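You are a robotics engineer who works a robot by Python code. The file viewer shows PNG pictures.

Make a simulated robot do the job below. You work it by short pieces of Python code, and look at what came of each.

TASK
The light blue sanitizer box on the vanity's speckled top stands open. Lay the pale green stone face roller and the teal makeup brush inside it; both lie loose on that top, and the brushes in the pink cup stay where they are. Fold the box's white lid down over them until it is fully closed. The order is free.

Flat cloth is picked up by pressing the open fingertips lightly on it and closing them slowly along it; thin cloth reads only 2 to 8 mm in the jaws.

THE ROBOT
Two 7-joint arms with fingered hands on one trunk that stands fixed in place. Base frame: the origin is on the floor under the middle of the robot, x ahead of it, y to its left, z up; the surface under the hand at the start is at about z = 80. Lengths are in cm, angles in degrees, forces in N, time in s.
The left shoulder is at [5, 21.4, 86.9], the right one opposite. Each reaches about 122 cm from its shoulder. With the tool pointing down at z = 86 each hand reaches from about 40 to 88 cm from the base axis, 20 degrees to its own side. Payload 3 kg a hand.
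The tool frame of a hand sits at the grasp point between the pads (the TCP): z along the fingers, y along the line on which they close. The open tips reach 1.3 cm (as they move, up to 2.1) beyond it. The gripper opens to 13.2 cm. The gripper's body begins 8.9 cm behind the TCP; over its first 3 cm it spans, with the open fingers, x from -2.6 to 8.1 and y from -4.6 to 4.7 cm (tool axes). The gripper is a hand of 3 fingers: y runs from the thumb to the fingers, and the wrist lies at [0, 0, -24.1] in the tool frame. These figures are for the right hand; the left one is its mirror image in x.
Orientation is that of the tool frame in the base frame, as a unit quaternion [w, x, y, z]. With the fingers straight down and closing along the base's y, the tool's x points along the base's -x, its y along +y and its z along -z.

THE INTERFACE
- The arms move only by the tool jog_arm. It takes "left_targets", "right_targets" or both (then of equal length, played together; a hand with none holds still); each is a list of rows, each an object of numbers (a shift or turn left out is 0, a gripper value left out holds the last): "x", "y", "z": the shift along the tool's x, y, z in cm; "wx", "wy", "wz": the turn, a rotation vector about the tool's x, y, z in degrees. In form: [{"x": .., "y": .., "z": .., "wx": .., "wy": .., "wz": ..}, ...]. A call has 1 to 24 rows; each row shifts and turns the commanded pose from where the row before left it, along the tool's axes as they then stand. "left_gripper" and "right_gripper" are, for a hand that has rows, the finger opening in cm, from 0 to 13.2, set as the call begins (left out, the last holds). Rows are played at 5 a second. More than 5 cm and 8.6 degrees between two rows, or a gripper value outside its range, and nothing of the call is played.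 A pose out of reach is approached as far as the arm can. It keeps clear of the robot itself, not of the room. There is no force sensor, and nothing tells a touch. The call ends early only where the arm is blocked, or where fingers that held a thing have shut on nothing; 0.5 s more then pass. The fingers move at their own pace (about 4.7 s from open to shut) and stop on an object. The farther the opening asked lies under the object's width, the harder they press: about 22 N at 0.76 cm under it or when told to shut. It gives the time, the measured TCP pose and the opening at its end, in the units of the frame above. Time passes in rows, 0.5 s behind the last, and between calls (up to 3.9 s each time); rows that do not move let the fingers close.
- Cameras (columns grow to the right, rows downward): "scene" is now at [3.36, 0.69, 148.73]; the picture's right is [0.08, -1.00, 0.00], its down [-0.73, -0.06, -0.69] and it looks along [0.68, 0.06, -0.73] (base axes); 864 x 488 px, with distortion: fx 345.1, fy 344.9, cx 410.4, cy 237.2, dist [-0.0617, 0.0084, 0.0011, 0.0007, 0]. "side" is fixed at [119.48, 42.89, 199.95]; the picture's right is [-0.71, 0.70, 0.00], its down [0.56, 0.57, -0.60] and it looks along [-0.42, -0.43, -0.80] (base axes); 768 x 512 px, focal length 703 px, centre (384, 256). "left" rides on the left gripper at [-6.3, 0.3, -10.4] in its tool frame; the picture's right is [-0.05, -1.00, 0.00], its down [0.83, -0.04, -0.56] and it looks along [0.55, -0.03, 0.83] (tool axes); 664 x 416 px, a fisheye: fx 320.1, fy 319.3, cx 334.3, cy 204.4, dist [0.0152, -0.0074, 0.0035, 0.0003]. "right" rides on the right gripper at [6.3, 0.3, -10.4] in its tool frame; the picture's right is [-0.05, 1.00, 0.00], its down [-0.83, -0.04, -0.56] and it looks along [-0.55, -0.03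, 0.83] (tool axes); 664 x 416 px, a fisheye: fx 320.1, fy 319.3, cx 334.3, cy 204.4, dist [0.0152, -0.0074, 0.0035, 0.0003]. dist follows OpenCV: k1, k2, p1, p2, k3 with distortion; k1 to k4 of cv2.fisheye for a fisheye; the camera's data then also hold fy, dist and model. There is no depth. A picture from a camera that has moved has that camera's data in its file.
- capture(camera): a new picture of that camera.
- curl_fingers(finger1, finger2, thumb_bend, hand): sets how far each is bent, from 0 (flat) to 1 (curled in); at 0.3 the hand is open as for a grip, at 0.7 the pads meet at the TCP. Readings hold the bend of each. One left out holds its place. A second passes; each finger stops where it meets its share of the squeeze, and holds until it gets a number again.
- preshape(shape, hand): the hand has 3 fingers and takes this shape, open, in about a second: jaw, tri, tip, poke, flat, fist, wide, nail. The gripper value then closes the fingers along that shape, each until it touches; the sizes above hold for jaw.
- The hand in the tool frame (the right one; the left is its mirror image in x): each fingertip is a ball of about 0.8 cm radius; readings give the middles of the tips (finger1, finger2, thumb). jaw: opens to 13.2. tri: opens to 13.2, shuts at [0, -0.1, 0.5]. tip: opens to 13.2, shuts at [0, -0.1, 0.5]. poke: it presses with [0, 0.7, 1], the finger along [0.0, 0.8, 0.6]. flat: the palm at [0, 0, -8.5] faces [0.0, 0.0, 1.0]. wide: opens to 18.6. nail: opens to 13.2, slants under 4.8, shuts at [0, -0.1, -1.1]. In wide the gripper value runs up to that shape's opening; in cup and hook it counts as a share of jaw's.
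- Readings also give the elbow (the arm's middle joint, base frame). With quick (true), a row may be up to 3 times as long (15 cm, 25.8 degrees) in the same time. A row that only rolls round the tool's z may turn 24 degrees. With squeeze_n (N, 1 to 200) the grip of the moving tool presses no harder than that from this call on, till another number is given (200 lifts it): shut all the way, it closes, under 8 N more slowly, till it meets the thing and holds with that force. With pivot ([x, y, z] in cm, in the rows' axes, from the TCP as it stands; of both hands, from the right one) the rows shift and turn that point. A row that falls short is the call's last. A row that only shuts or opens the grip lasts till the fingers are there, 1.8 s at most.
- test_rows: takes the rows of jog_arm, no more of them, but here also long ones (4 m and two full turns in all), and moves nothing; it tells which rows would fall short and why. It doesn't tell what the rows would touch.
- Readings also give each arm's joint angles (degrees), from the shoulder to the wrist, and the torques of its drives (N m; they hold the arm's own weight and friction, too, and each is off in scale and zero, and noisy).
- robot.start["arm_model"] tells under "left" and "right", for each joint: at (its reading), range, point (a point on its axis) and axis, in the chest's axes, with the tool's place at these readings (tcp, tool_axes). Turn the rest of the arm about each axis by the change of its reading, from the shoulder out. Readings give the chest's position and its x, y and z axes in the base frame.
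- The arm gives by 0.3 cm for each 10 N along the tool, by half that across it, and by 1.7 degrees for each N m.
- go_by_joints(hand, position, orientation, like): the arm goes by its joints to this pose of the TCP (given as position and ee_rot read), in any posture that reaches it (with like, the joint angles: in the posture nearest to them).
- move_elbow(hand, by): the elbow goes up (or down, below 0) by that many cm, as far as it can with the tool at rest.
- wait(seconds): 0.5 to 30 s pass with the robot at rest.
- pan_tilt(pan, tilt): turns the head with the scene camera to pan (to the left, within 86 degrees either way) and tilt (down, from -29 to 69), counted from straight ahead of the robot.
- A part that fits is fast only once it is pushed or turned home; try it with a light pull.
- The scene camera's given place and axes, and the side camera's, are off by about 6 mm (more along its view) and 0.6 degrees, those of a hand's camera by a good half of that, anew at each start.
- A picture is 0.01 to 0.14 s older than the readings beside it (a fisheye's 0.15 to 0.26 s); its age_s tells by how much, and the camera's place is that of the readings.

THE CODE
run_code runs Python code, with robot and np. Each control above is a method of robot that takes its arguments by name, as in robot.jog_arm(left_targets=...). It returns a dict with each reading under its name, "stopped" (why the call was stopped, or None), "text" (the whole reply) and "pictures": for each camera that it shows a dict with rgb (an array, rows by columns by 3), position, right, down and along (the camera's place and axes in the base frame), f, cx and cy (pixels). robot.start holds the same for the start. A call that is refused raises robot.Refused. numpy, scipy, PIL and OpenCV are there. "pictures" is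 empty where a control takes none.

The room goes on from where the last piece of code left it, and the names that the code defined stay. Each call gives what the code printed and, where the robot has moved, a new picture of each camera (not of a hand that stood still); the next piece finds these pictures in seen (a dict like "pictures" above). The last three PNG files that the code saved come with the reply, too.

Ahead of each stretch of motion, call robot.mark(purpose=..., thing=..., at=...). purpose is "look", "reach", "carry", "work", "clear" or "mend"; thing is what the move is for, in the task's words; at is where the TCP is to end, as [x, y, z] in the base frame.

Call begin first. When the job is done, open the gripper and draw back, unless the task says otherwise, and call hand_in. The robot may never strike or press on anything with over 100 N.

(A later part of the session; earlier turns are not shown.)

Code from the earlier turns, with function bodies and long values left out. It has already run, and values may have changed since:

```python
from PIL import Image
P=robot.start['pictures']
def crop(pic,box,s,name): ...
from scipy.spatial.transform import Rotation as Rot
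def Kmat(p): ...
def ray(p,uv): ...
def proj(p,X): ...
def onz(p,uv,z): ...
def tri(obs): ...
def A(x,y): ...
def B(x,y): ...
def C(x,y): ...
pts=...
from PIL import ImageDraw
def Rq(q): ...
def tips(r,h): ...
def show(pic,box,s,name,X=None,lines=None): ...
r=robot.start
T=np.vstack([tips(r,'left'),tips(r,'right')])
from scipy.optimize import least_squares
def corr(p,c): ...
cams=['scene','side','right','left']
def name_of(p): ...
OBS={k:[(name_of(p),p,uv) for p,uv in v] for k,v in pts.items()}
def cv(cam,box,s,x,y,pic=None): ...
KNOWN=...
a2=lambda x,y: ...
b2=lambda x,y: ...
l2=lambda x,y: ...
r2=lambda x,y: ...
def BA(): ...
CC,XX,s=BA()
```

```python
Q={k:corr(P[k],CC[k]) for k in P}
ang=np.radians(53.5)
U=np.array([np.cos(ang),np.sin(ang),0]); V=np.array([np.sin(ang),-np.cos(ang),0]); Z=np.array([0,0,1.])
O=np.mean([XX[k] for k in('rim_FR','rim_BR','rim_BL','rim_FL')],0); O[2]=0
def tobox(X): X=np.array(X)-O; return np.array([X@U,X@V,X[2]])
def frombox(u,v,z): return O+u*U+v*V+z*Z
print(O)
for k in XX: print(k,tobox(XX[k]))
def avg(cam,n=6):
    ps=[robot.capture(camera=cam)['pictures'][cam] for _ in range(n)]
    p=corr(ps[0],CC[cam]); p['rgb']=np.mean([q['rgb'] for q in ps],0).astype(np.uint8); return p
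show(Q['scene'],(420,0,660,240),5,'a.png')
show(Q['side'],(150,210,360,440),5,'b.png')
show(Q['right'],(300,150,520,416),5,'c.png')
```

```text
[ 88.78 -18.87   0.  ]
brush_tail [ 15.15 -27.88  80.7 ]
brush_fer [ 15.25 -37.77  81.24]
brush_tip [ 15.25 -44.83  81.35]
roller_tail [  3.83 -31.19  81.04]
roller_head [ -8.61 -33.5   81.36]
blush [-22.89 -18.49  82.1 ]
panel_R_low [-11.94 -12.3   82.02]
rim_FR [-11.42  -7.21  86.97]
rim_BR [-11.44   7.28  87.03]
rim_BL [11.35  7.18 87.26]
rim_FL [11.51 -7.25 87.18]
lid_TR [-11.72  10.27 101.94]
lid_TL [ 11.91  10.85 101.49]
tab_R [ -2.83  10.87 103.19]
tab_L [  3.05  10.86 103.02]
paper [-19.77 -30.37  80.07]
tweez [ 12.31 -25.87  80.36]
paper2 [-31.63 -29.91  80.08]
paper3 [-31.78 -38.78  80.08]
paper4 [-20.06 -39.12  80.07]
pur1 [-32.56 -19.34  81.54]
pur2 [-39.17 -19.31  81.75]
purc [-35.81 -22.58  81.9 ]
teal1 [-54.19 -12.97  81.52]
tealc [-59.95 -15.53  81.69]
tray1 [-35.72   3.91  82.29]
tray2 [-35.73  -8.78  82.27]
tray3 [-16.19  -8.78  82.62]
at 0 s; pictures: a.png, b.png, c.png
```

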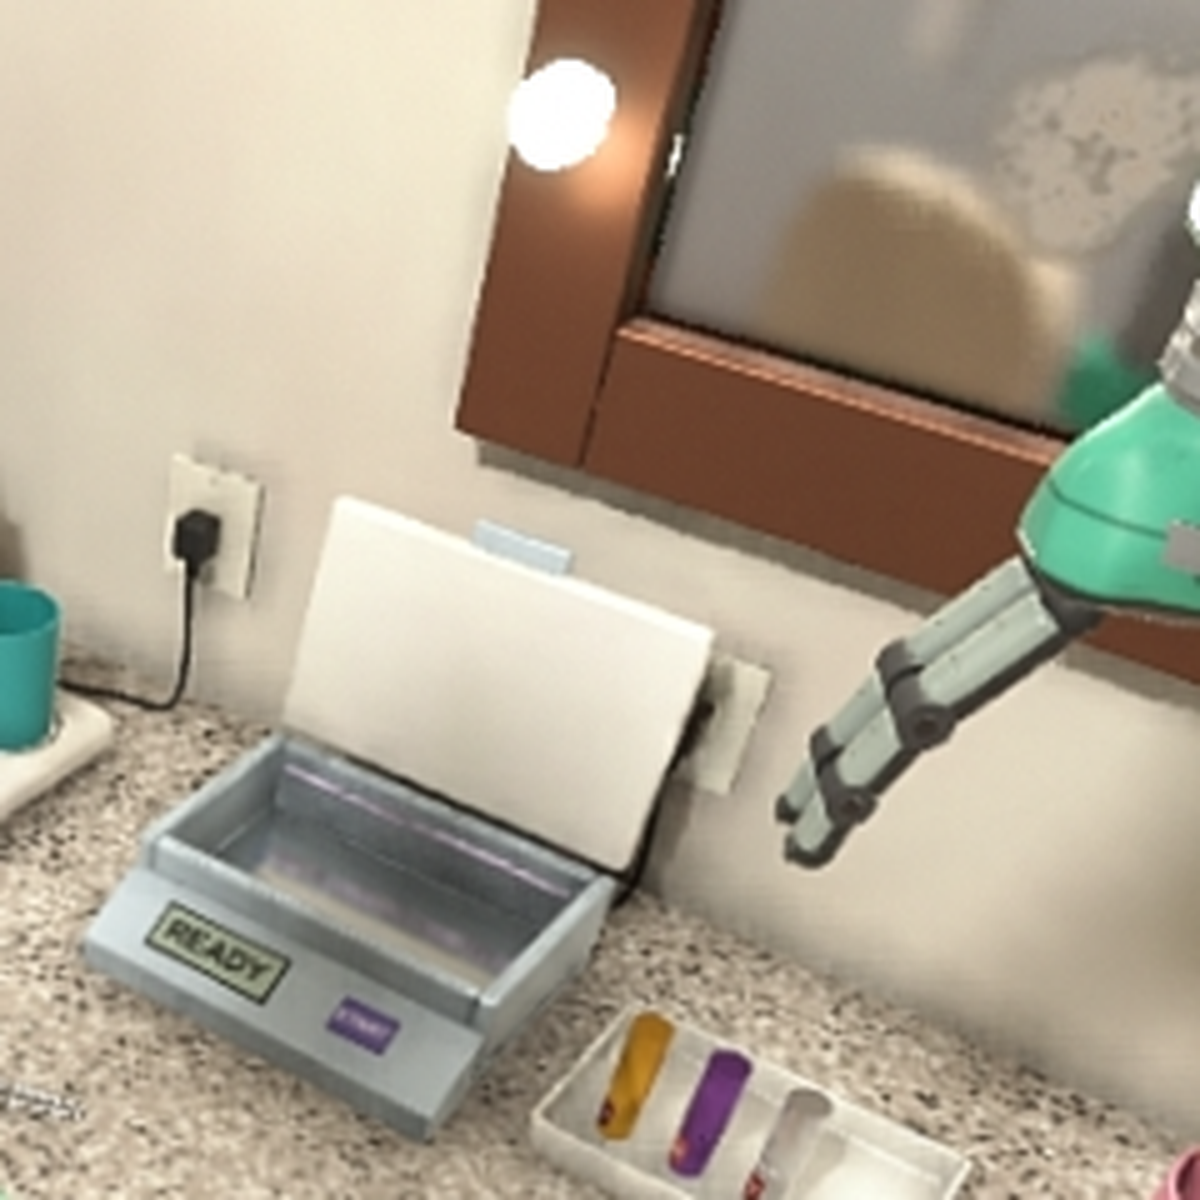

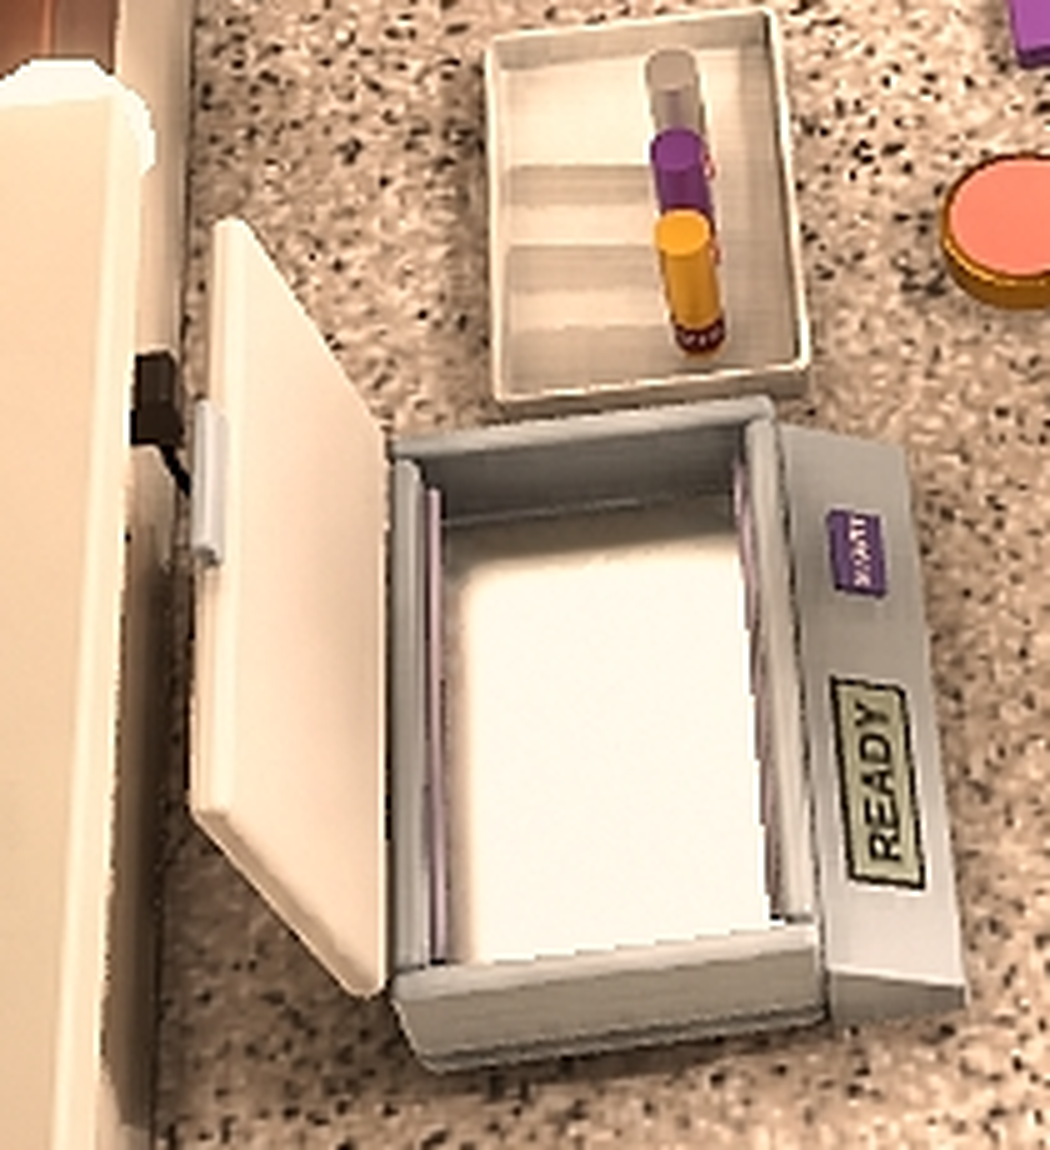

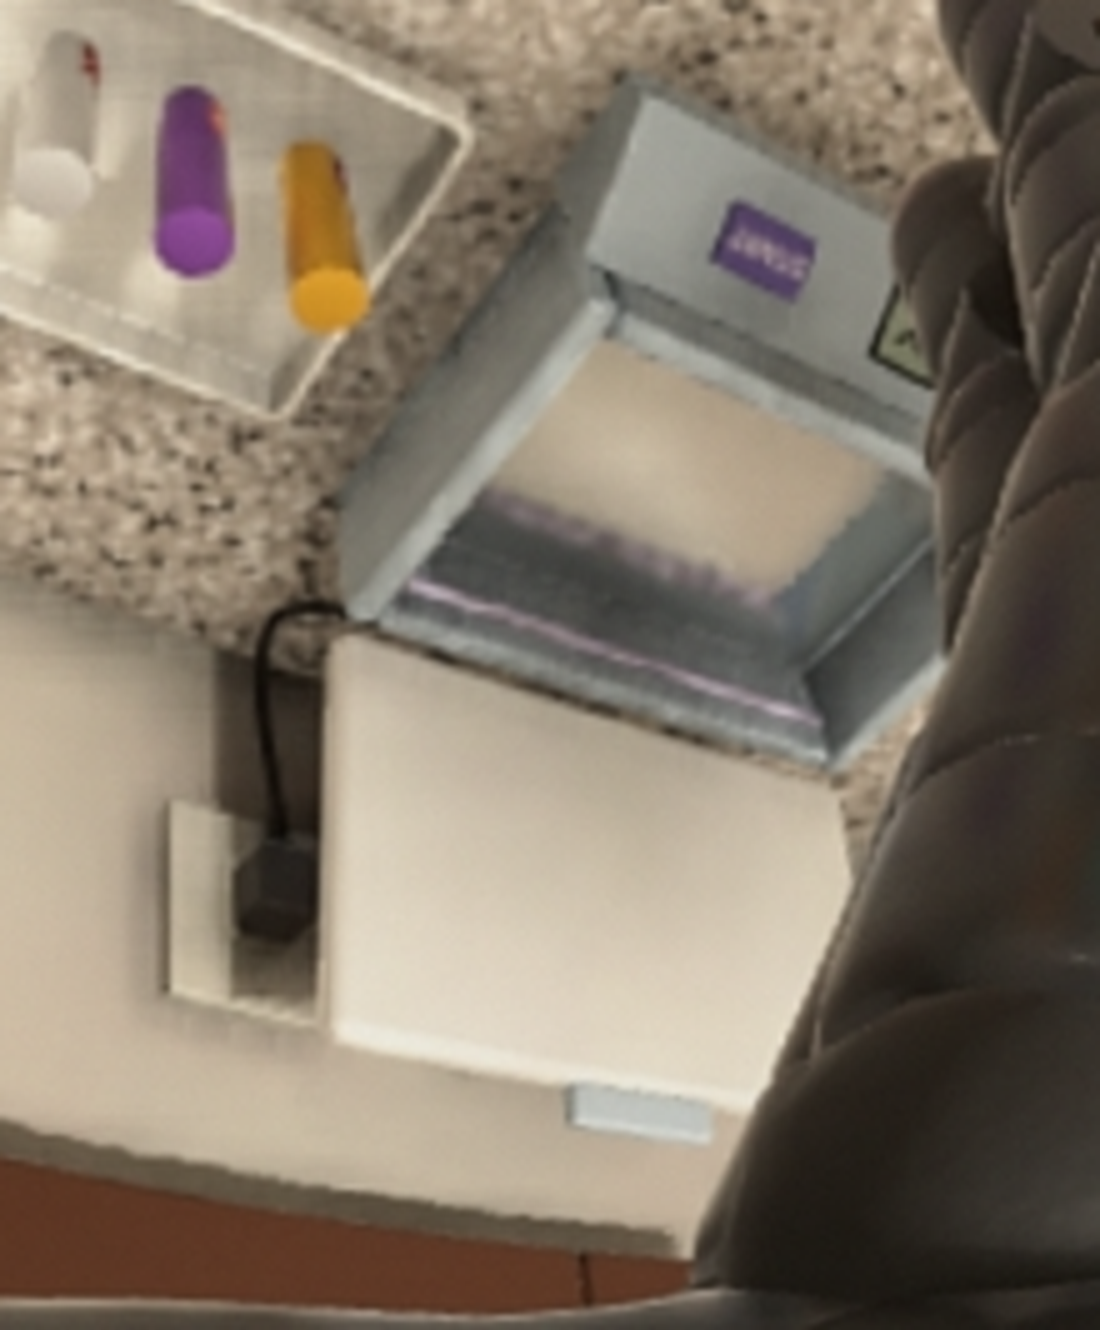

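```python
def px(pic,box,s,x,y): return (pic,(box[0]+x/s-.5,box[1]+y/s-.5))
a3=lambda x,y:px(Q['scene'],(420,0),5,x,y)
b3=lambda x,y:px(Q['side'],(150,210),5,x,y)
c3=lambda x,y:px(Q['right'],(300,150),5,x,y)
for k,o in {'socketTR':[a3(770,670),c3(170,993)],'socketBR':[a3(727,796),c3(170,800)],'frame':[a3(580,466),c3(583,1252)],
 'bulb':[a3(562,115),b3(65,140)],'lidBR':[a3(628,870),c3(340,636),b3(385,445)],'lidTRin':[a3(711,637),c3(338,1022),b3(243,222)],'lidBL':[a3(285,722),c3(832,790),b3(380,985)],
 'floorBL':[a3(274,808),c3(803,678)],'tubeR':[a3(570,893),b3(433,490),c3(405,583)],'lip':[a3(650,1028),b3(683,232),c3(328,300)]}.items():
    X,e=tri(o); print(k,tobox(X),e)
for o in [a3(900,1020),a3(200,705),b3(192,200),b3(160,1000),c3(100,610)]: print('wall',tobox(onz(*o,80.05)))
for o in [(Q['side'],(529,510)),(Q['side'],(480,310)),(Q['side'],(420,70))]: print('edge',tobox(onz(*o,80.05)))
for z in (80.5,81,81.5,82): print(z,tobox(onz(*b3(442,524),z)),tobox(onz(*b3(735,495),z)))
print('inner', [tobox(onz(*b3(*q),87.1)) for q in [(420,460),(745,422),(432,965),(782,925)]])
# shelf
for z in (135,145,155,165): print('shelf',[tobox(onz(Q['side'],q,z)) for q in [(178,232),(43,243),(168,505)]])

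def Rtool(xhead,lean_v=0,lean_u=0):
    h=np.radians(xhead); x=np.array([np.cos(h),np.sin(h),0]); z=-Z; y=np.cross(z,x)
    R=np.stack([x,y,z],1)
    # lean_v>0: fingers point toward +V ; lean_u>0 toward +U
    return Rot.from_rotvec(np.radians(lean_v)*np.cross(-Z,V)).as_matrix()@Rot.from_rotvec(np.radians(lean_u)*np.cross(-Z,U)).as_matrix()@R
def row(p0,R0,p1,R1):
    d=R0.T@(p1-p0); w=np.degrees(Rot.from_matrix(R0.T@R1).as_rotvec())
    return dict(zip(['x','y','z','wx','wy','wz'],map(float,np.r_[d,w])))
def rows_of(poses): return [row(*poses[i],*poses[i+1]) for i in range(len(poses)-1)]
cur=(np.array(r['right_position']),Rq(r['right_ee_rot']))
for lv,lu in [(0,0),(10,0),(15,0),(20,0),(30,0)]:
    t=robot.test_rows(right_targets=rows_of([cur,(frombox(0,-2,95),Rtool(233.5,lv,lu)),(frombox(0,-2,83),Rtool(233.5,lv,lu)),(frombox(0,2,83),Rtool(233.5,lv,lu))]))
    print(lv,lu,t['text'])
```

```text
socketTR [-13.65  17.34  97.23] [0.08, 0.08]
socketBR [-13.91  16.94  89.09] [0.03, 0.03]
frame [ -1.1   13.31 106.67] [0.09, 0.09]
bulb [  2.88   9.98 124.24] [0.02, 0.02]
lidBR [-11.78   7.93  87.38] [0.41, 0.12, 0.5]
lidTRin [-11.74  10.09 101.61] [0.11, 0.05, 0.09]
lidBL [11.64  7.85 87.7 ] [0.05, 0.08, 0.05]
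floorBL [10.94  6.76 82.23] [0.18, 0.18]
tubeR [-9.97  6.07 85.88] [0.14, 0.06, 0.16]
lip [-19.37  -4.49  88.08] [0.13, 0.06, 0.09]
wall [-28.41  16.17  80.05]
wall [23.61 16.73 80.05]
wall [-30.49  17.01  80.05]
wall [ 7.23 17.3  80.05]
wall [-16.8   17.49  80.05]
edge [ 34.23 -41.36  80.05]
edge [ -6.15 -42.18  80.05]
edge [-83.39 -43.41  80.05]
80.5 [-11.9    6.52  80.5 ] [-11.59  -5.29  80.5 ]
81 [-11.57   6.44  81.  ] [-11.26  -5.31  81.  ]
81.5 [-11.24   6.36  81.5 ] [-10.93  -5.34  81.5 ]
82 [-10.91   6.29  82.  ] [-10.6   -5.37  82.  ]
inner [array([-10.59,   6.29,  87.1 ]), array([-10.55,  -6.27,  87.1 ]), array([10.8,  6.2, 87.1]), array([11.04, -6.05, 87.1 ])]
shelf [array([ 11.46,   5.09, 135.  ]), array([ 10.85,  20.94, 135.  ]), array([ 44.34,   4.96, 135.  ])]
shelf [array([ 20.05,   2.5 , 145.  ]), array([ 19.54,  15.94, 145.  ]), array([ 47.93,   2.4 , 145.  ])]
shelf [array([ 28.65,  -0.08, 155.  ]), array([ 28.22,  10.95, 155.  ]), array([ 51.53,  -0.17, 155.  ])]
shelf [array([ 37.24,  -2.67, 165.  ]), array([ 36.91,   5.95, 165.  ]), array([ 55.12,  -2.73, 165.  ])]
0 0 right hand would fall short: row 1, 2, 3 (row 1: joint 6 at its end (1 is at the shoulder); short by 7.8 cm and 12.0 degrees; no clear posture reaches the last pose from here; it does with the tool turned by [-9.0, -12.0, 0.0] degrees about the base axes)
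right fingertips at the last pose, as now bent (base frame): [[83.8, -16.6, 82.4], [85.2, -14.6, 82.4], [96.5, -24.5, 82.5]]
10 0 right hand would fall short: row 1, 3 (row 1: the arm can't take that pose from this posture; short by 1.1 cm and 2.0 degrees; no clear posture reaches the last pose from here; it does with the tool turned by [-9.0, -12.0, 0.0] degrees about the base axes)
right fingertips at the last pose, as now bent (base frame): [[83.9, -16.7, 81.1], [85.4, -14.8, 81.1], [96.4, -24.4, 83.8]]
15 0 every row is in reach
right fingertips at the last pose, as now bent (base frame): [[84.1, -16.8, 80.5], [85.5, -14.9, 80.5], [96.3, -24.4, 84.4]]
20 0 every row is in reach
right fingertips at the last pose, as now bent (base frame): [[84.3, -16.9, 79.9], [85.7, -15.0, 79.9], [96.2, -24.3, 85.1]]
30 0 every row is in reach
right fingertips at the last pose, as now bent (base frame): [[84.8, -17.3, 78.8], [86.2, -15.4, 78.8], [95.8, -24.0, 86.3]]
at 0 s; pictures: scene, side
```

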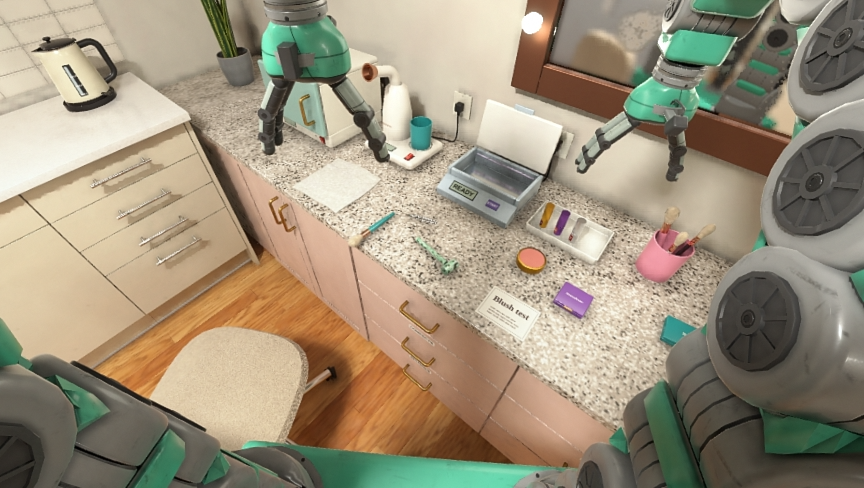

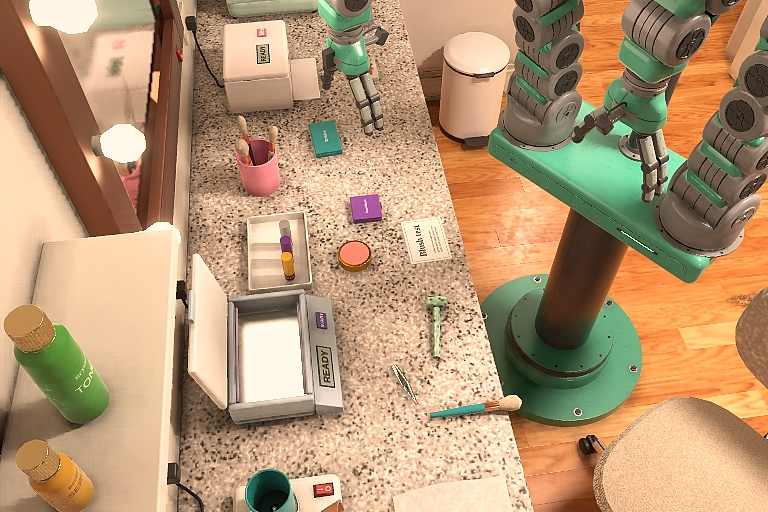

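```python
rt,rh=XX['roller_tail'],XX['roller_head']
print('roller heading',np.degrees(np.arctan2(*(rh-rt)[[1,0]]))%360,np.linalg.norm(rh-rt))
g1=rh+(rt-rh)/np.linalg.norm(rt-rh)*4.3
g2=frombox(15.2,-35.3,81)
def at(p,z): return np.array([p[0],p[1],z])
seq=[cur,(at(g1,90),Rtool(223)),(at(g1,81.8),Rtool(223)),(at(g1,92),Rtool(223)),(frombox(-2,0,92),Rtool(233.5,15)),(frombox(-2,2.5,83.8),Rtool(233.5,13)),(frombox(-2,0,92),Rtool(233.5,15)),
(at(g2,90),Rtool(143.5)),(at(g2,81.8),Rtool(143.5)),(at(g2,92),Rtool(143.5)),(frombox(0,-2,92),Rtool(53.5,15)),(frombox(0,-1,83.8),Rtool(53.5,11)),(frombox(0,-2,92),Rtool(53.5,15)),
(frombox(0,5,105),Rtool(53.5,45)),(frombox(0,10.5,102),Rtool(53.5,45))]
print(robot.test_rows(right_targets=rows_of(seq))['text'])
for lv in (25,30,35,40,50):
    print(lv,robot.test_rows(right_targets=rows_of([cur,(frombox(0,-2,95),Rtool(53.5,20)),(frombox(0,10.5,102.5),Rtool(53.5,lv)),(frombox(-7,10.5,102),Rtool(53.5,lv))]))['text'])
show(Q['side'],(380,280,540,440),7,'a.png',[g1,g2])
show(Q['right'],(490,35,650,175),7,'b.png',[g1,g2])
```

```text
roller heading 222.9514196648187 12.663225837813426
every row is in reach
right fingertips at the last pose, as now bent (base frame): [[102.5, -27.4, 106.8], [101.1, -29.3, 106.8], [93.2, -22.1, 96.3]]
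25 right hand would fall short: row 2, 3 (row 2: the arm can't take that pose from this posture; short by 9.4 cm and 4.0 degrees; no clear posture reaches the last pose from here; it does with the tool turned by [11.0, -8.0, 6.0] degrees about the base axes)
right fingertips at the last pose, as now bent (base frame): [[99.4, -33.8, 104.6], [98.0, -35.7, 104.6], [87.8, -26.7, 98.4]]
30 right hand would fall short: row 2, 3 (row 2: the arm can't take that pose from this posture; short by 7.9 cm and 5.0 degrees; another posture of the arm reaches the last pose)
right fingertips at the last pose, as now bent (base frame): [[99.2, -33.7, 105.2], [97.8, -35.6, 105.2], [88.0, -26.9, 97.8]]
35 right hand would fall short: row 2 (row 2: the arm can't take that pose from this posture; short by 5.0 cm and 5.0 degrees; another posture of the arm reaches the last pose)
right fingertips at the last pose, as now bent (base frame): [[98.9, -33.5, 105.7], [97.5, -35.4, 105.7], [88.4, -27.2, 97.3]]
40 every row is in reach
right fingertips at the last pose, as now bent (base frame): [[98.6, -33.3, 106.3], [97.2, -35.2, 106.3], [88.7, -27.4, 96.8]]
50 every row is in reach
right fingertips at the last pose, as now bent (base frame): [[98.0, -32.8, 107.2], [96.5, -34.7, 107.2], [89.5, -28.0, 95.9]]
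at 0 s; pictures: scene, side, a.png, b.png
```

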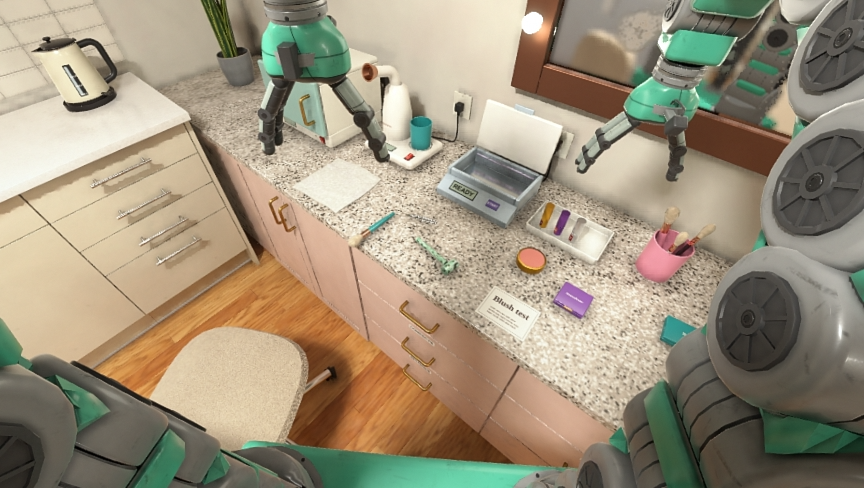

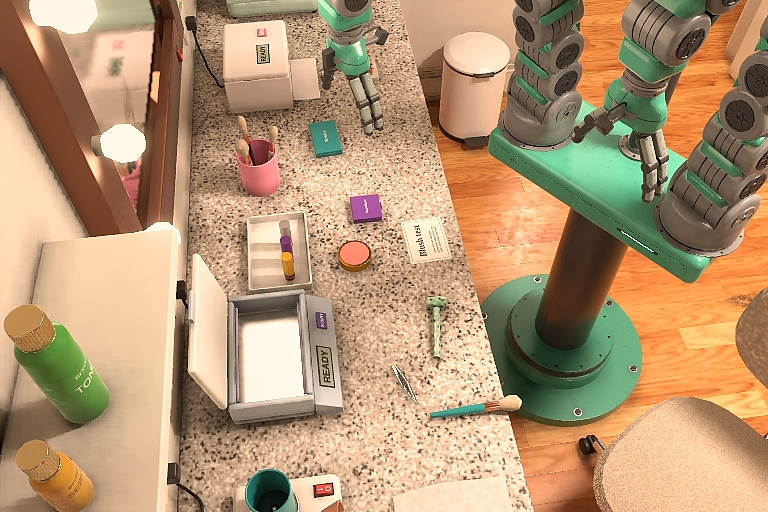

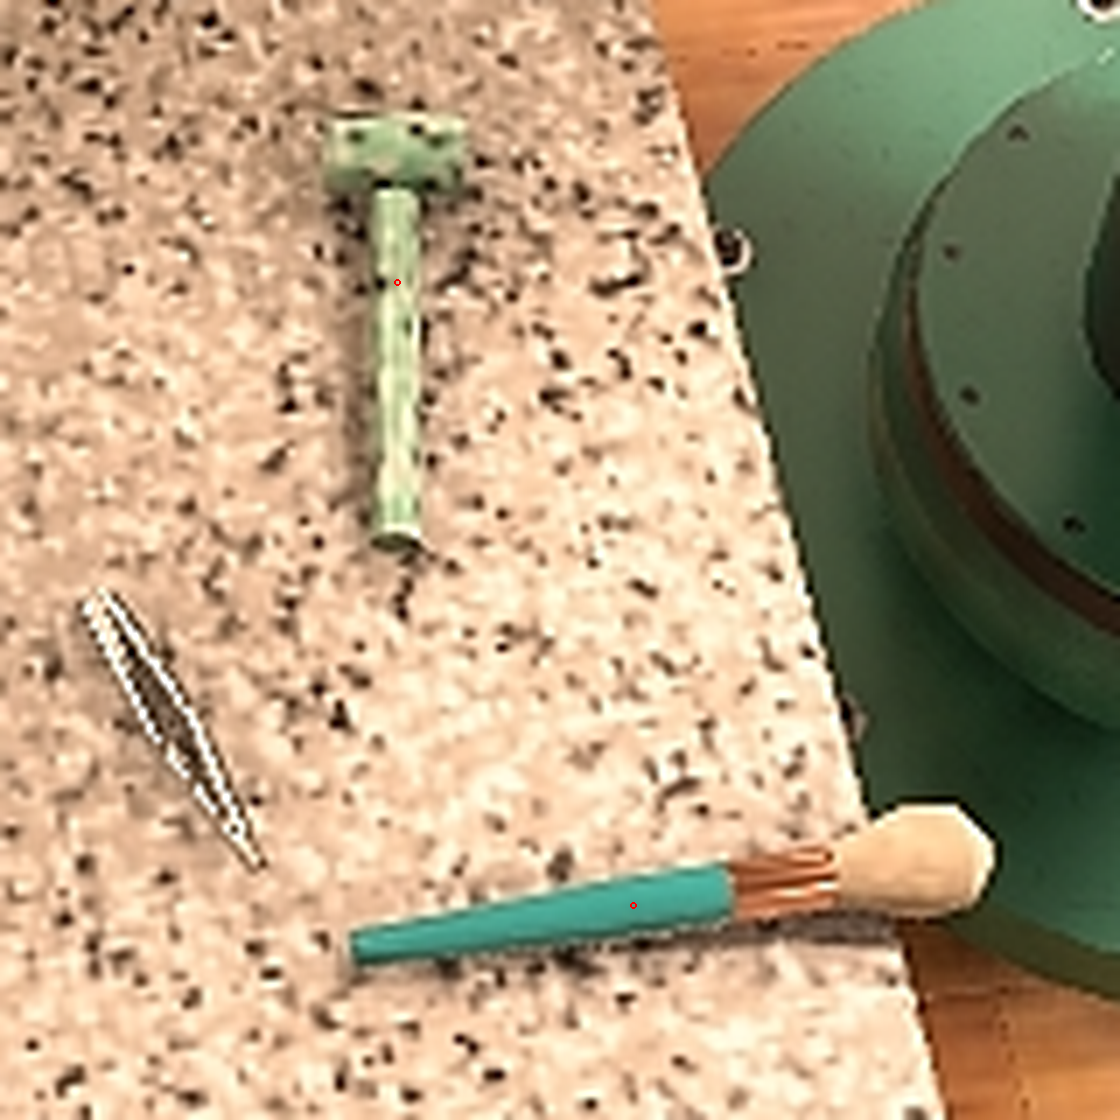

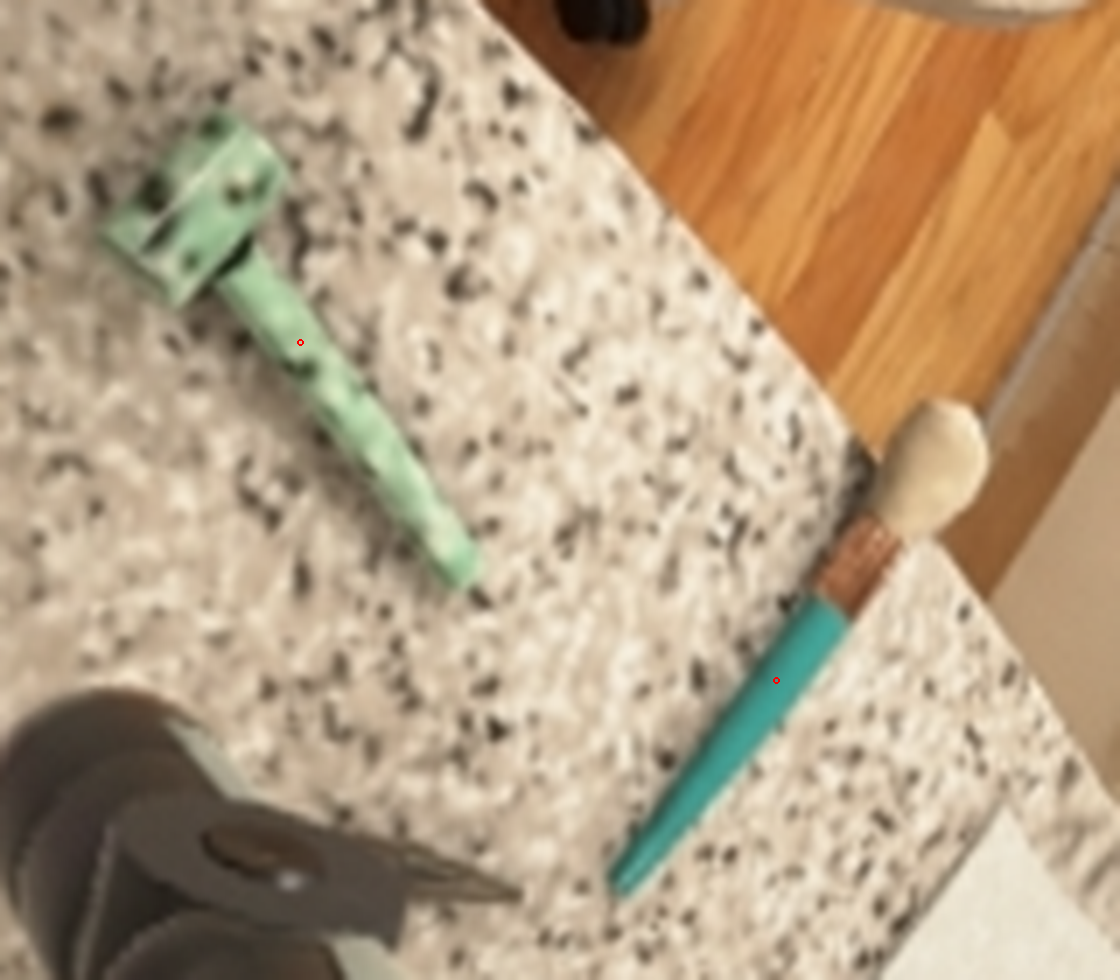

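```python
AM=robot.start['arm_model']; CH=np.array(robot.start['chest position'])
def fk(h,q):
    m=AM[h]; R=np.eye(3); t=np.zeros(3); out=[]
    for i in range(7):
        p=np.array(m['point'][i]); out.append(R@p+t+CH)
        Ri=Rot.from_rotvec(np.array(m['axis'][i])*np.radians(q[i]-m['at'][i])).as_matrix()
        t=R@(p-Ri@p)+t; R=R@Ri
    return R@np.array(m['tcp'])+t+CH,R@np.array(m['tool_axes']).T,np.array(out)
def ik(h,p,R,q0):
    m=AM[h]; rg=np.array(m['range'])
    def f(q):
        a,b,_=fk(h,q); return np.r_[a-p,np.degrees(Rot.from_matrix(R.T@b).as_rotvec()),.01*q[2],.001*(q-q0)]
    s=least_squares(f,q0,bounds=(rg[:,0],rg[:,1])); return s.x,np.abs(s.fun[:6]).max()
def dense(Ps,n=20): return np.vstack([np.linspace(Ps[i],Ps[i+1],n) for i in range(len(Ps)-1)])
lp,lR,lpts=fk('left',AM['left']['at'])
Lbody=dense(np.vstack([lpts[2:],lp+9*Z])); Ltips=dense(np.vstack([T[2],lp+9*Z,T[0]]))
q=np.array(AM['right']['at'])
for p,R in seq:
    q,e=ik('right',p,R,q); pp=dense(fk('right',q)[2])
    print(p,q.round(0),round(e,2),'body',np.linalg.norm(pp[:,None]-Lbody[None],axis=2).min().round(1),'tips',np.linalg.norm(pp[:,None]-Ltips[None],axis=2).min().round(1))
print(robot.test_rows(right_targets=rows_of([cur,(np.array([48,14,100.]),Rtool(180))]))['text'])
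```

```text
[ 53.69 -32.95 114.61] [ 13.   5.   0.  17.  -0.  32. -96.] 0.0 body 42.6 tips 39.0
[59.87 -2.94 90.  ] [ -18.   14.   -0.   17.    0.   24. -115.] 0.0 body 21.8 tips 16.2
[59.87 -2.94 81.8 ] [ -19.   17.   -0.   17.    0.   21. -114.] 0.0 body 22.9 tips 14.9
[59.87 -2.94 92.  ] [ -19.   14.   -0.   17.    0.   24. -114.] 0.0 body 21.7 tips 16.5
[ 87.59 -20.48  92.  ] [  -3.   23.   -1.   -2.   -9.   35. -142.] 5.69 body 37.6 tips 26.6
[ 89.6  -21.97  83.8 ] [  -2.   25.   -1.   -2.   -8.   33. -142.] 7.85 body 40.4 tips 28.9
[ 87.59 -20.48  92.  ] [  -3.   23.   -1.   -2.   -9.   35. -142.] 5.69 body 37.6 tips 26.6
[69.45 14.34 90.  ] [-29.  24.   0.  -2.  -0.  39. -25.] 1.89 body 21.5 tips 12.0
[69.45 14.34 81.8 ] [-29.  26.   0.  -2.  -0.  37. -25.] 1.92 body 26.3 tips 16.5
[69.45 14.34 92.  ] [-29.  23.   0.  -2.  -0.  39. -25.] 1.98 body 20.1 tips 10.7
[ 87.18 -17.68  92.  ] [ -5.  23.  -1.  -2. -10.  35.  40.] 5.51 body 36.4 tips 25.3
[ 87.98 -18.28  83.8 ] [-4. 25. -1. -2. -7. 34. 40.] 7.13 body 39.2 tips 27.7
[ 87.18 -17.68  92.  ] [ -5.  23.  -1.  -2. -10.  35.  40.] 5.51 body 36.4 tips 25.3
[ 92.8  -21.85 105.  ] [ -6.  22.  -4.  -1. -30.  29.  42.] 4.03 body 31.1 tips 21.6
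[ 97.22 -25.12 102.  ] [ -4.  22.  -3.  -1. -28.  27.  41.] 7.25 body 34.6 tips 24.2
right hand would fall short: row 1 (row 1: the arm would meet the other arm; short by 6.2 cm and 1.0 degrees; no clear posture reaches the last pose from here; it does with the tool turned by [0.0, 15.0, 0.0] degrees about the base axes)
right fingertips at the last pose, as now bent (base frame): [[46.8, 21.4, 99.4], [49.2, 21.4, 99.4], [48.0, 6.5, 99.5]]
at 0 s; pictures: scene, side
```

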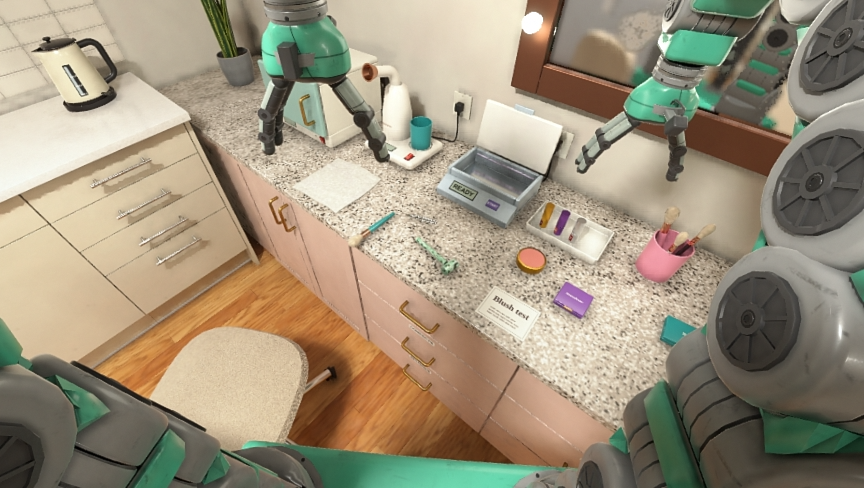

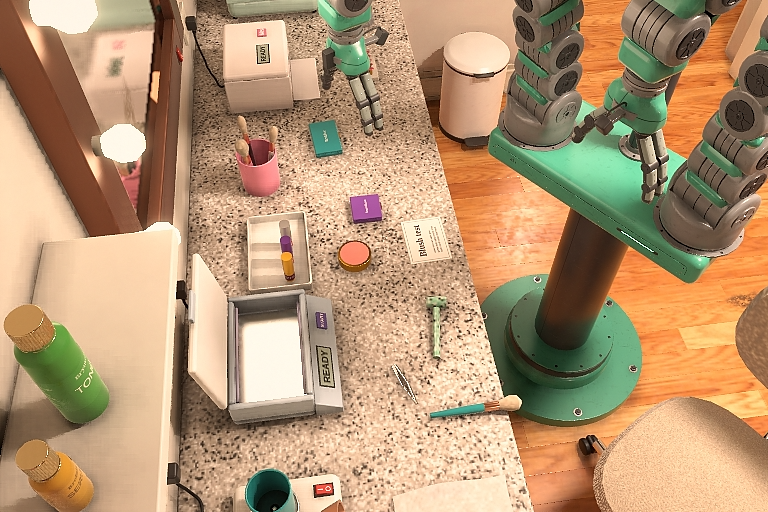

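```python
from scipy.interpolate import PchipInterpolator
from scipy.spatial.transform import Slerp
def pose_of(w): return (np.array(w[:3],float),Rtool(*w[3:]))
def W(p,h,lv=0,lu=0): return np.r_[p,h,lv,lu]
def plan(ws,step=3.5,astep=7.,ease=True):
    ws=np.array(ws,float)
    cost=lambda a,b:max(np.linalg.norm(a[:3]-b[:3])/step,np.linalg.norm(a[3:]-b[3:])/astep)
    t=np.r_[0,np.cumsum([max(cost(a,b),1e-6) for a,b in zip(ws,ws[1:])])]
    f=PchipInterpolator(t,ws); tt=np.linspace(0,t[-1],400); d=f(tt)
    s=np.r_[0,np.cumsum([cost(a,b) for a,b in zip(d,d[1:])])]
    n=max(1,int(np.ceil(s[-1]+(1.4 if ease else 0))))
    w=np.ones(n)
    if ease and n>=4: w[[0,-1]]=.45; w[[1,-2]]=.85
    ss=np.r_[0,np.cumsum(w)]/w.sum()*s[-1]
    return f(np.interp(ss,s,tt))
CMD=W(np.array([53.72,-32.93,114.58]),172.72)
LOG=[]
def play(path,grip=None,extra=0,**kw):
    global CMD,r
    rows=rows_of([pose_of(w) for w in path])+[{'x':0.}]*extra
    if grip is not None: kw['right_gripper']=grip
    r=robot.jog_arm(right_targets=rows,**kw); CMD=np.array(path[-1]); LOG.append(r)
    p,R=pose_of(CMD)
    print('rows',len(rows),'stopped',r['stopped'],'t',r['time_s'],'pos',r['right_position'],'err',np.array(r['right_position'])-p,'rot err',np.degrees(Rot.from_matrix(R.T@Rq(r['right_ee_rot'])).as_rotvec()))
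    print(' width',r['right_width'],r['right_bend'],r['right_fingertips'],'\n q',r['right_joint angles'],'tau',r['right_joint torques'])
    return r
def go(*ws,grip=None,step=3.5,astep=7.,extra=0,**kw): return play(plan([CMD,*ws],step,astep),grip,extra,**kw)
g1=rh+(rt-rh)/np.linalg.norm(rt-rh)*4.1
robot.mark(purpose='reach',thing='pale green stone face roller',at=[float(g1[0]),float(g1[1]),81.8])
go(W(at(g1,95)+[-.6,-2.5,0],220),W(at(g1,87),223),grip=3.2)
print(r['text'])
```

```text
rows 14 stopped None t 3.2 pos [59.82, -3.19, 86.87] err [ 0.09 -0.11 -0.13] rot err [-0.11 -0.04  0.08]
 width 3.14 [0.6, 0.6, 0.6] [[1.2, 2.35, 0.54], [-1.23, 2.3, 0.65], [0.0, -2.59, 0.37]] 
 q [-15.0, 11.8, -3.5, 22.1, 7.1, 18.8, -117.8] tau [-0.76, -19.55, 1.17, -4.67, -0.1, 0.46, -0.21]
time_s: 3.2
left_position: [41.46, 13.55, 123.95]
left_ee_rot: [0.0, 0.064, 0.998, 0.0]
left_width: 13.19
left_shape: jaw
left_bend: [0.3, 0.3, 0.3]
left_fingertips: [[-1.23, 7.37, 0.55], [1.19, 7.4, 0.44], [0.01, -7.52, 0.41]]
left_joint angles: [-14.5, -0.2, 1.2, 17.5, -2.6, 36.8, 96.3]
left_joint torques: [-0.09, -8.23, -0.39, -4.15, -0.05, -0.13, -0.01]
left_elbow: [17.05, 19.51, 151.38]
right_position: [59.82, -3.19, 86.87]
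right_ee_rot: [0.0, -0.366, 0.931, 0.001]
right_width: 3.14
right_shape: jaw
right_bend: [0.6, 0.6, 0.6]
right_fingertips: [[1.2, 2.35, 0.54], [-1.23, 2.3, 0.65], [0.0, -2.59, 0.37]]
right_joint angles: [-15.0, 11.8, -3.5, 22.1, 7.1, 18.8, -117.8]
right_joint torques: [-0.76, -19.55, 1.17, -4.67, -0.1, 0.46, -0.21]
right_elbow: [41.8, -8.21, 132.01]
right joints allow a turn about the tool's z of: [300.0, -70.0]
chest position: [0.03, 0.09, 95.45]
chest axes: [[1.0, 0.0, 0.0], [0.0, 1.0, 0.0], [0.0, 0.0, 1.0]]
head pan, tilt: [4.7, 46.8]
at 3 s; pictures: scene, right, side
```

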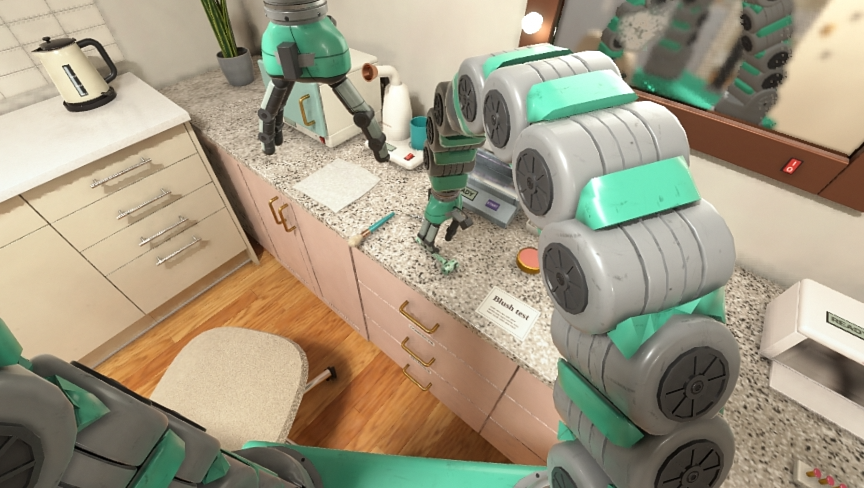

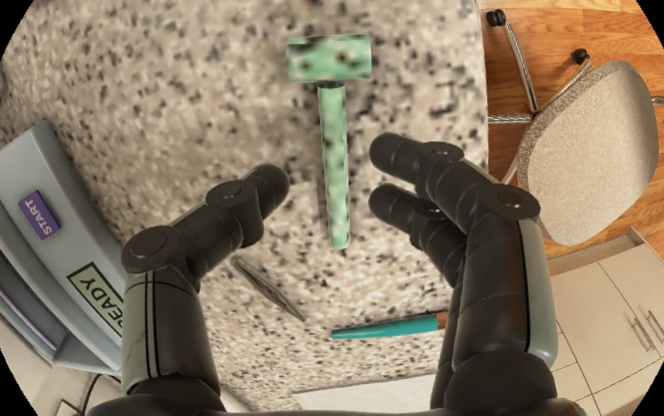

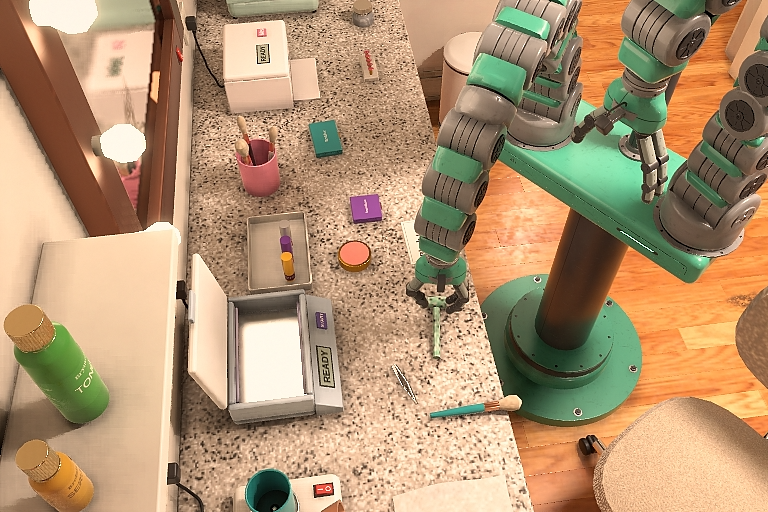

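```python
def cap(cam): return corr(robot.capture(camera=cam)['pictures'][cam],CC[cam])
raw1=seen['right']; H1=corr(raw1,CC['right']); S1=corr(seen['side'],CC['side']); r1=r
def totool(r,X): return (np.array(X)-r['right_position'])@Rq(r['right_ee_rot'])
def fromtool(r,X): return np.array(X)@Rq(r['right_ee_rot']).T+r['right_position']
def ontoolx(r,pic,uv,x):
    o,d=ray(pic,uv); o=totool(r,o); d=d@Rq(r['right_ee_rot']); return o+d*(x-o[0])/d[0]
for n,uv,x in [('f1 tip',(389,152),1.2),('f1 dip',(443,151),2.2),('f1 pip',(512,200),2.3),('f1 mcp',(500,392),2.4),('th tip',(271,182),0),('th dip',(229,194),1.05),('th pip',(150,246),1.15),('f1 out',(541,215),1.2),('f1 out2',(557,340),1.2),('th out',(121,262),0)]:
    print(n,ontoolx(r,H1,uv,x))
for n,o in {'head':[(H1,(329.5,58)),(Q['side'],OBS['roller_head'][1][2]),(Q['right'],OBS['roller_head'][2][2])],'tail':[(H1,(340,246)),(Q['side'],OBS['roller_tail'][1][2]),(Q['right'],OBS['roller_tail'][2][2])],
 'btail':[(H1,(331,335)),(Q['side'],OBS['brush_tail'][1][2]),(Q['right'],OBS['brush_tail'][2][2])],'bfer':[(H1,(437,321)),(Q['side'],OBS['brush_fer'][1][2]),(Q['right'],OBS['brush_fer'][2][2])]}.items():
    X,e=tri(o); print(n,X,e,totool(r,X))
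show(H1,(0,0,664,416),2,'a.png',np.vstack([tips(r,'right'),g1,rh,rt,XX['brush_tail'],XX['brush_fer'],XX['tweez'],XX['panel_R_low']]))
show(S1,(380,230,500,370),8,'b.png',tips(r,'right'))
```

```text
f1 tip [1.2  2.52 0.38]
f1 dip [ 2.2   3.89 -1.81]
f1 pip [ 2.3   4.77 -4.86]
f1 mcp [ 2.4   2.6  -9.32]
th tip [ 0.   -2.22  0.6 ]
th dip [ 1.05 -3.07 -1.95]
th pip [ 1.15 -4.73 -4.71]
f1 out [ 1.2   6.52 -4.09]
f1 out2 [ 1.2   4.74 -8.13]
th out [ 0.   -6.79 -4.22]
head [56.67 -5.83 81.35] [0.15, 0.07, 0.09] [4.11 0.2  5.52]
tail [65.9   2.74 80.93] [0.24, 0.08, 0.21] [-8.49  0.19  5.95]
btail [75.34  9.89 80.54] [0.2, 0.07, 0.21] [-20.27  -1.     6.34]
bfer [67.32 15.93 80.9 ] [0.21, 0.06, 0.2] [-18.51   8.88   6.  ]
at 3 s; pictures: a.png, b.png
```

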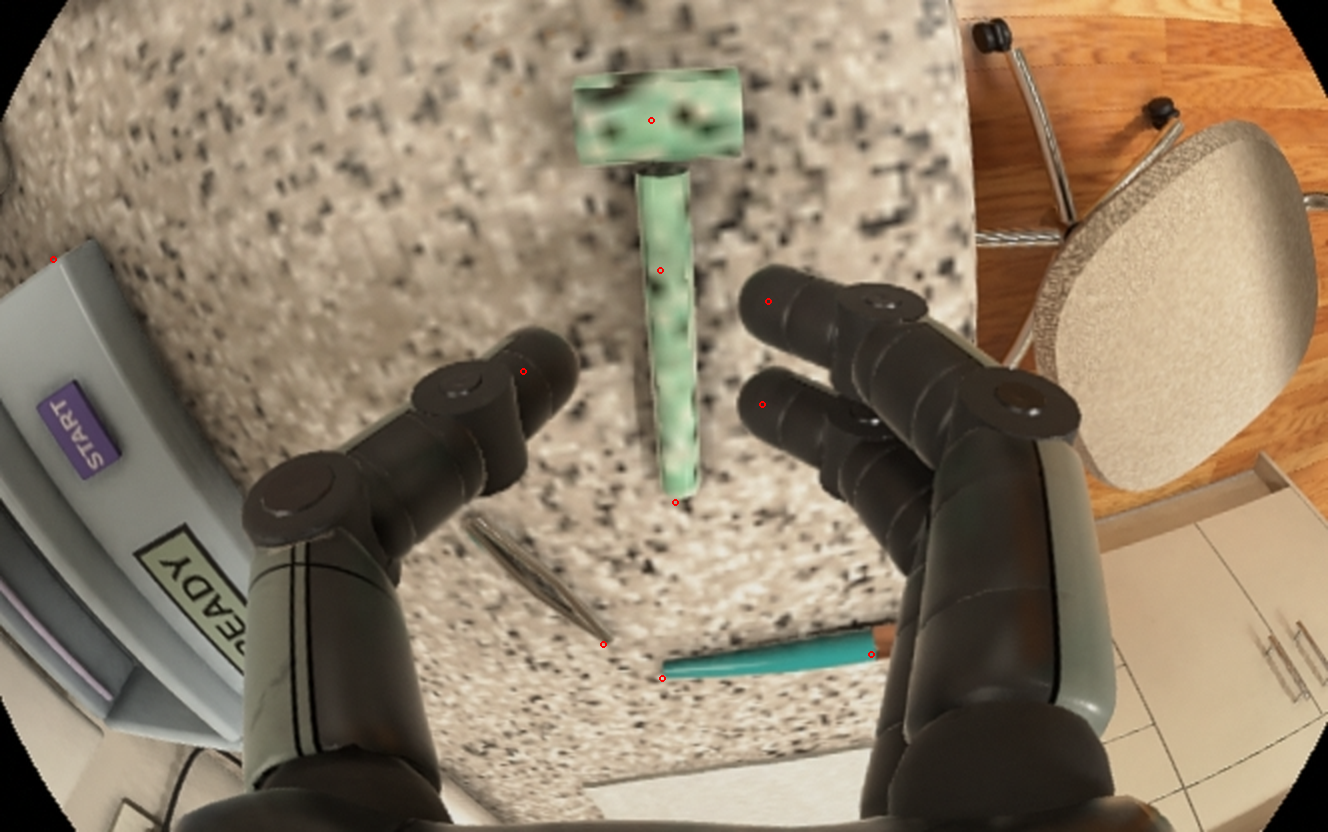

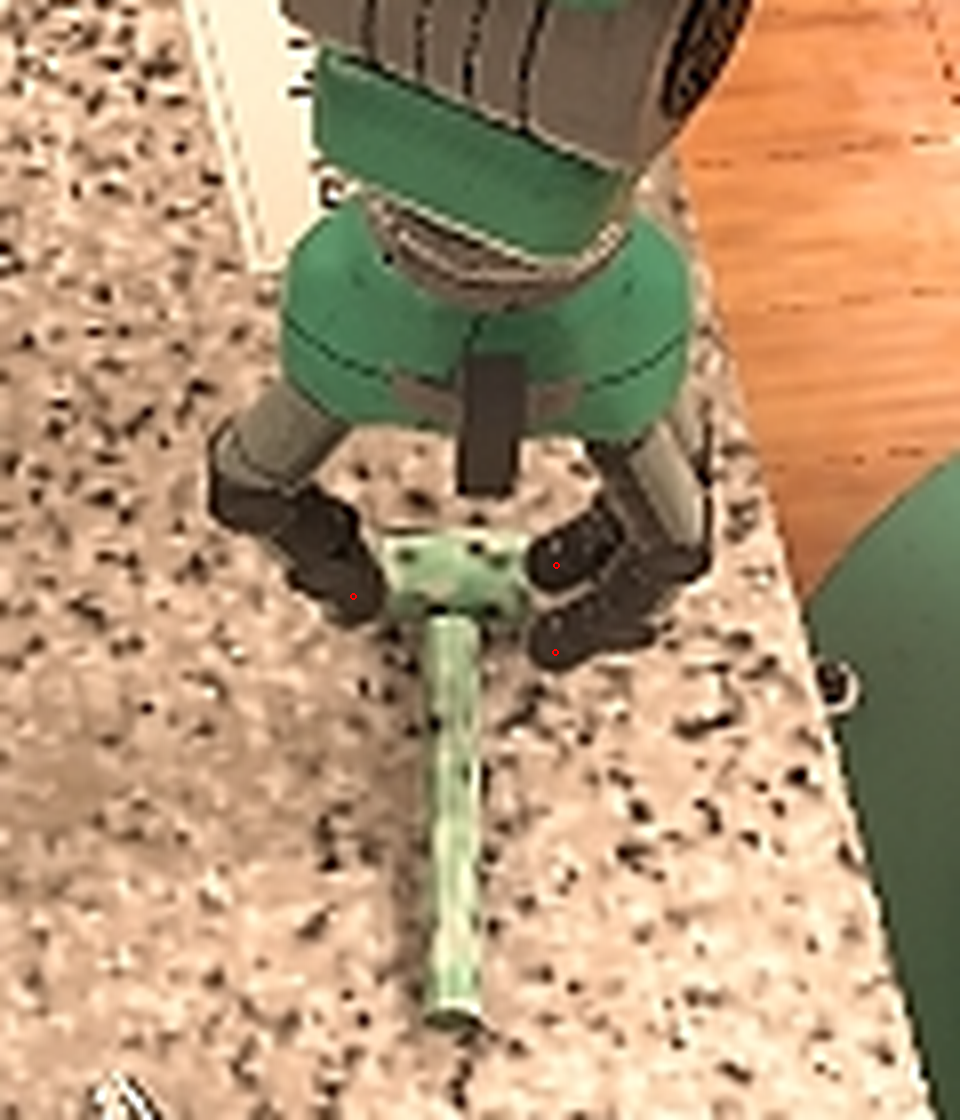

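```python
go(W(at(g1,81.7),223),step=1.6)
play([CMD,CMD],grip=0,squeeze_n=14)
```

```text
rows 5 stopped None t 4.7 pos [59.75, -2.95, 81.78] err [0.02 0.13 0.08] rot err [-0.06 -0.15  0.08]
 width 3.14 [0.6, 0.6, 0.6] [[1.2, 2.35, 0.54], [-1.23, 2.3, 0.65], [0.0, -2.59, 0.37]] 
 q [-15.6, 13.1, -3.2, 23.0, 6.7, 16.2, -117.8] tau [-0.28, -18.64, 1.19, -2.94, -0.17, 0.19, -0.18]
rows 1 stopped None t 6.2 pos [59.75, -2.96, 81.75] err [0.02 0.12 0.05] rot err [-0.06 -0.15  0.08]
 width 0.82 [0.68, 0.68, 0.66] [[1.33, 1.02, 0.6], [-1.15, 1.13, 0.59], [-0.03, -1.42, 0.41]] 
 q [-15.6, 13.1, -3.2, 23.0, 6.7, 16.2, -117.8] tau [-0.45, -19.54, 1.14, -2.9, -0.15, 0.34, -0.18]
at 6 s; pictures: scene, right, side
```

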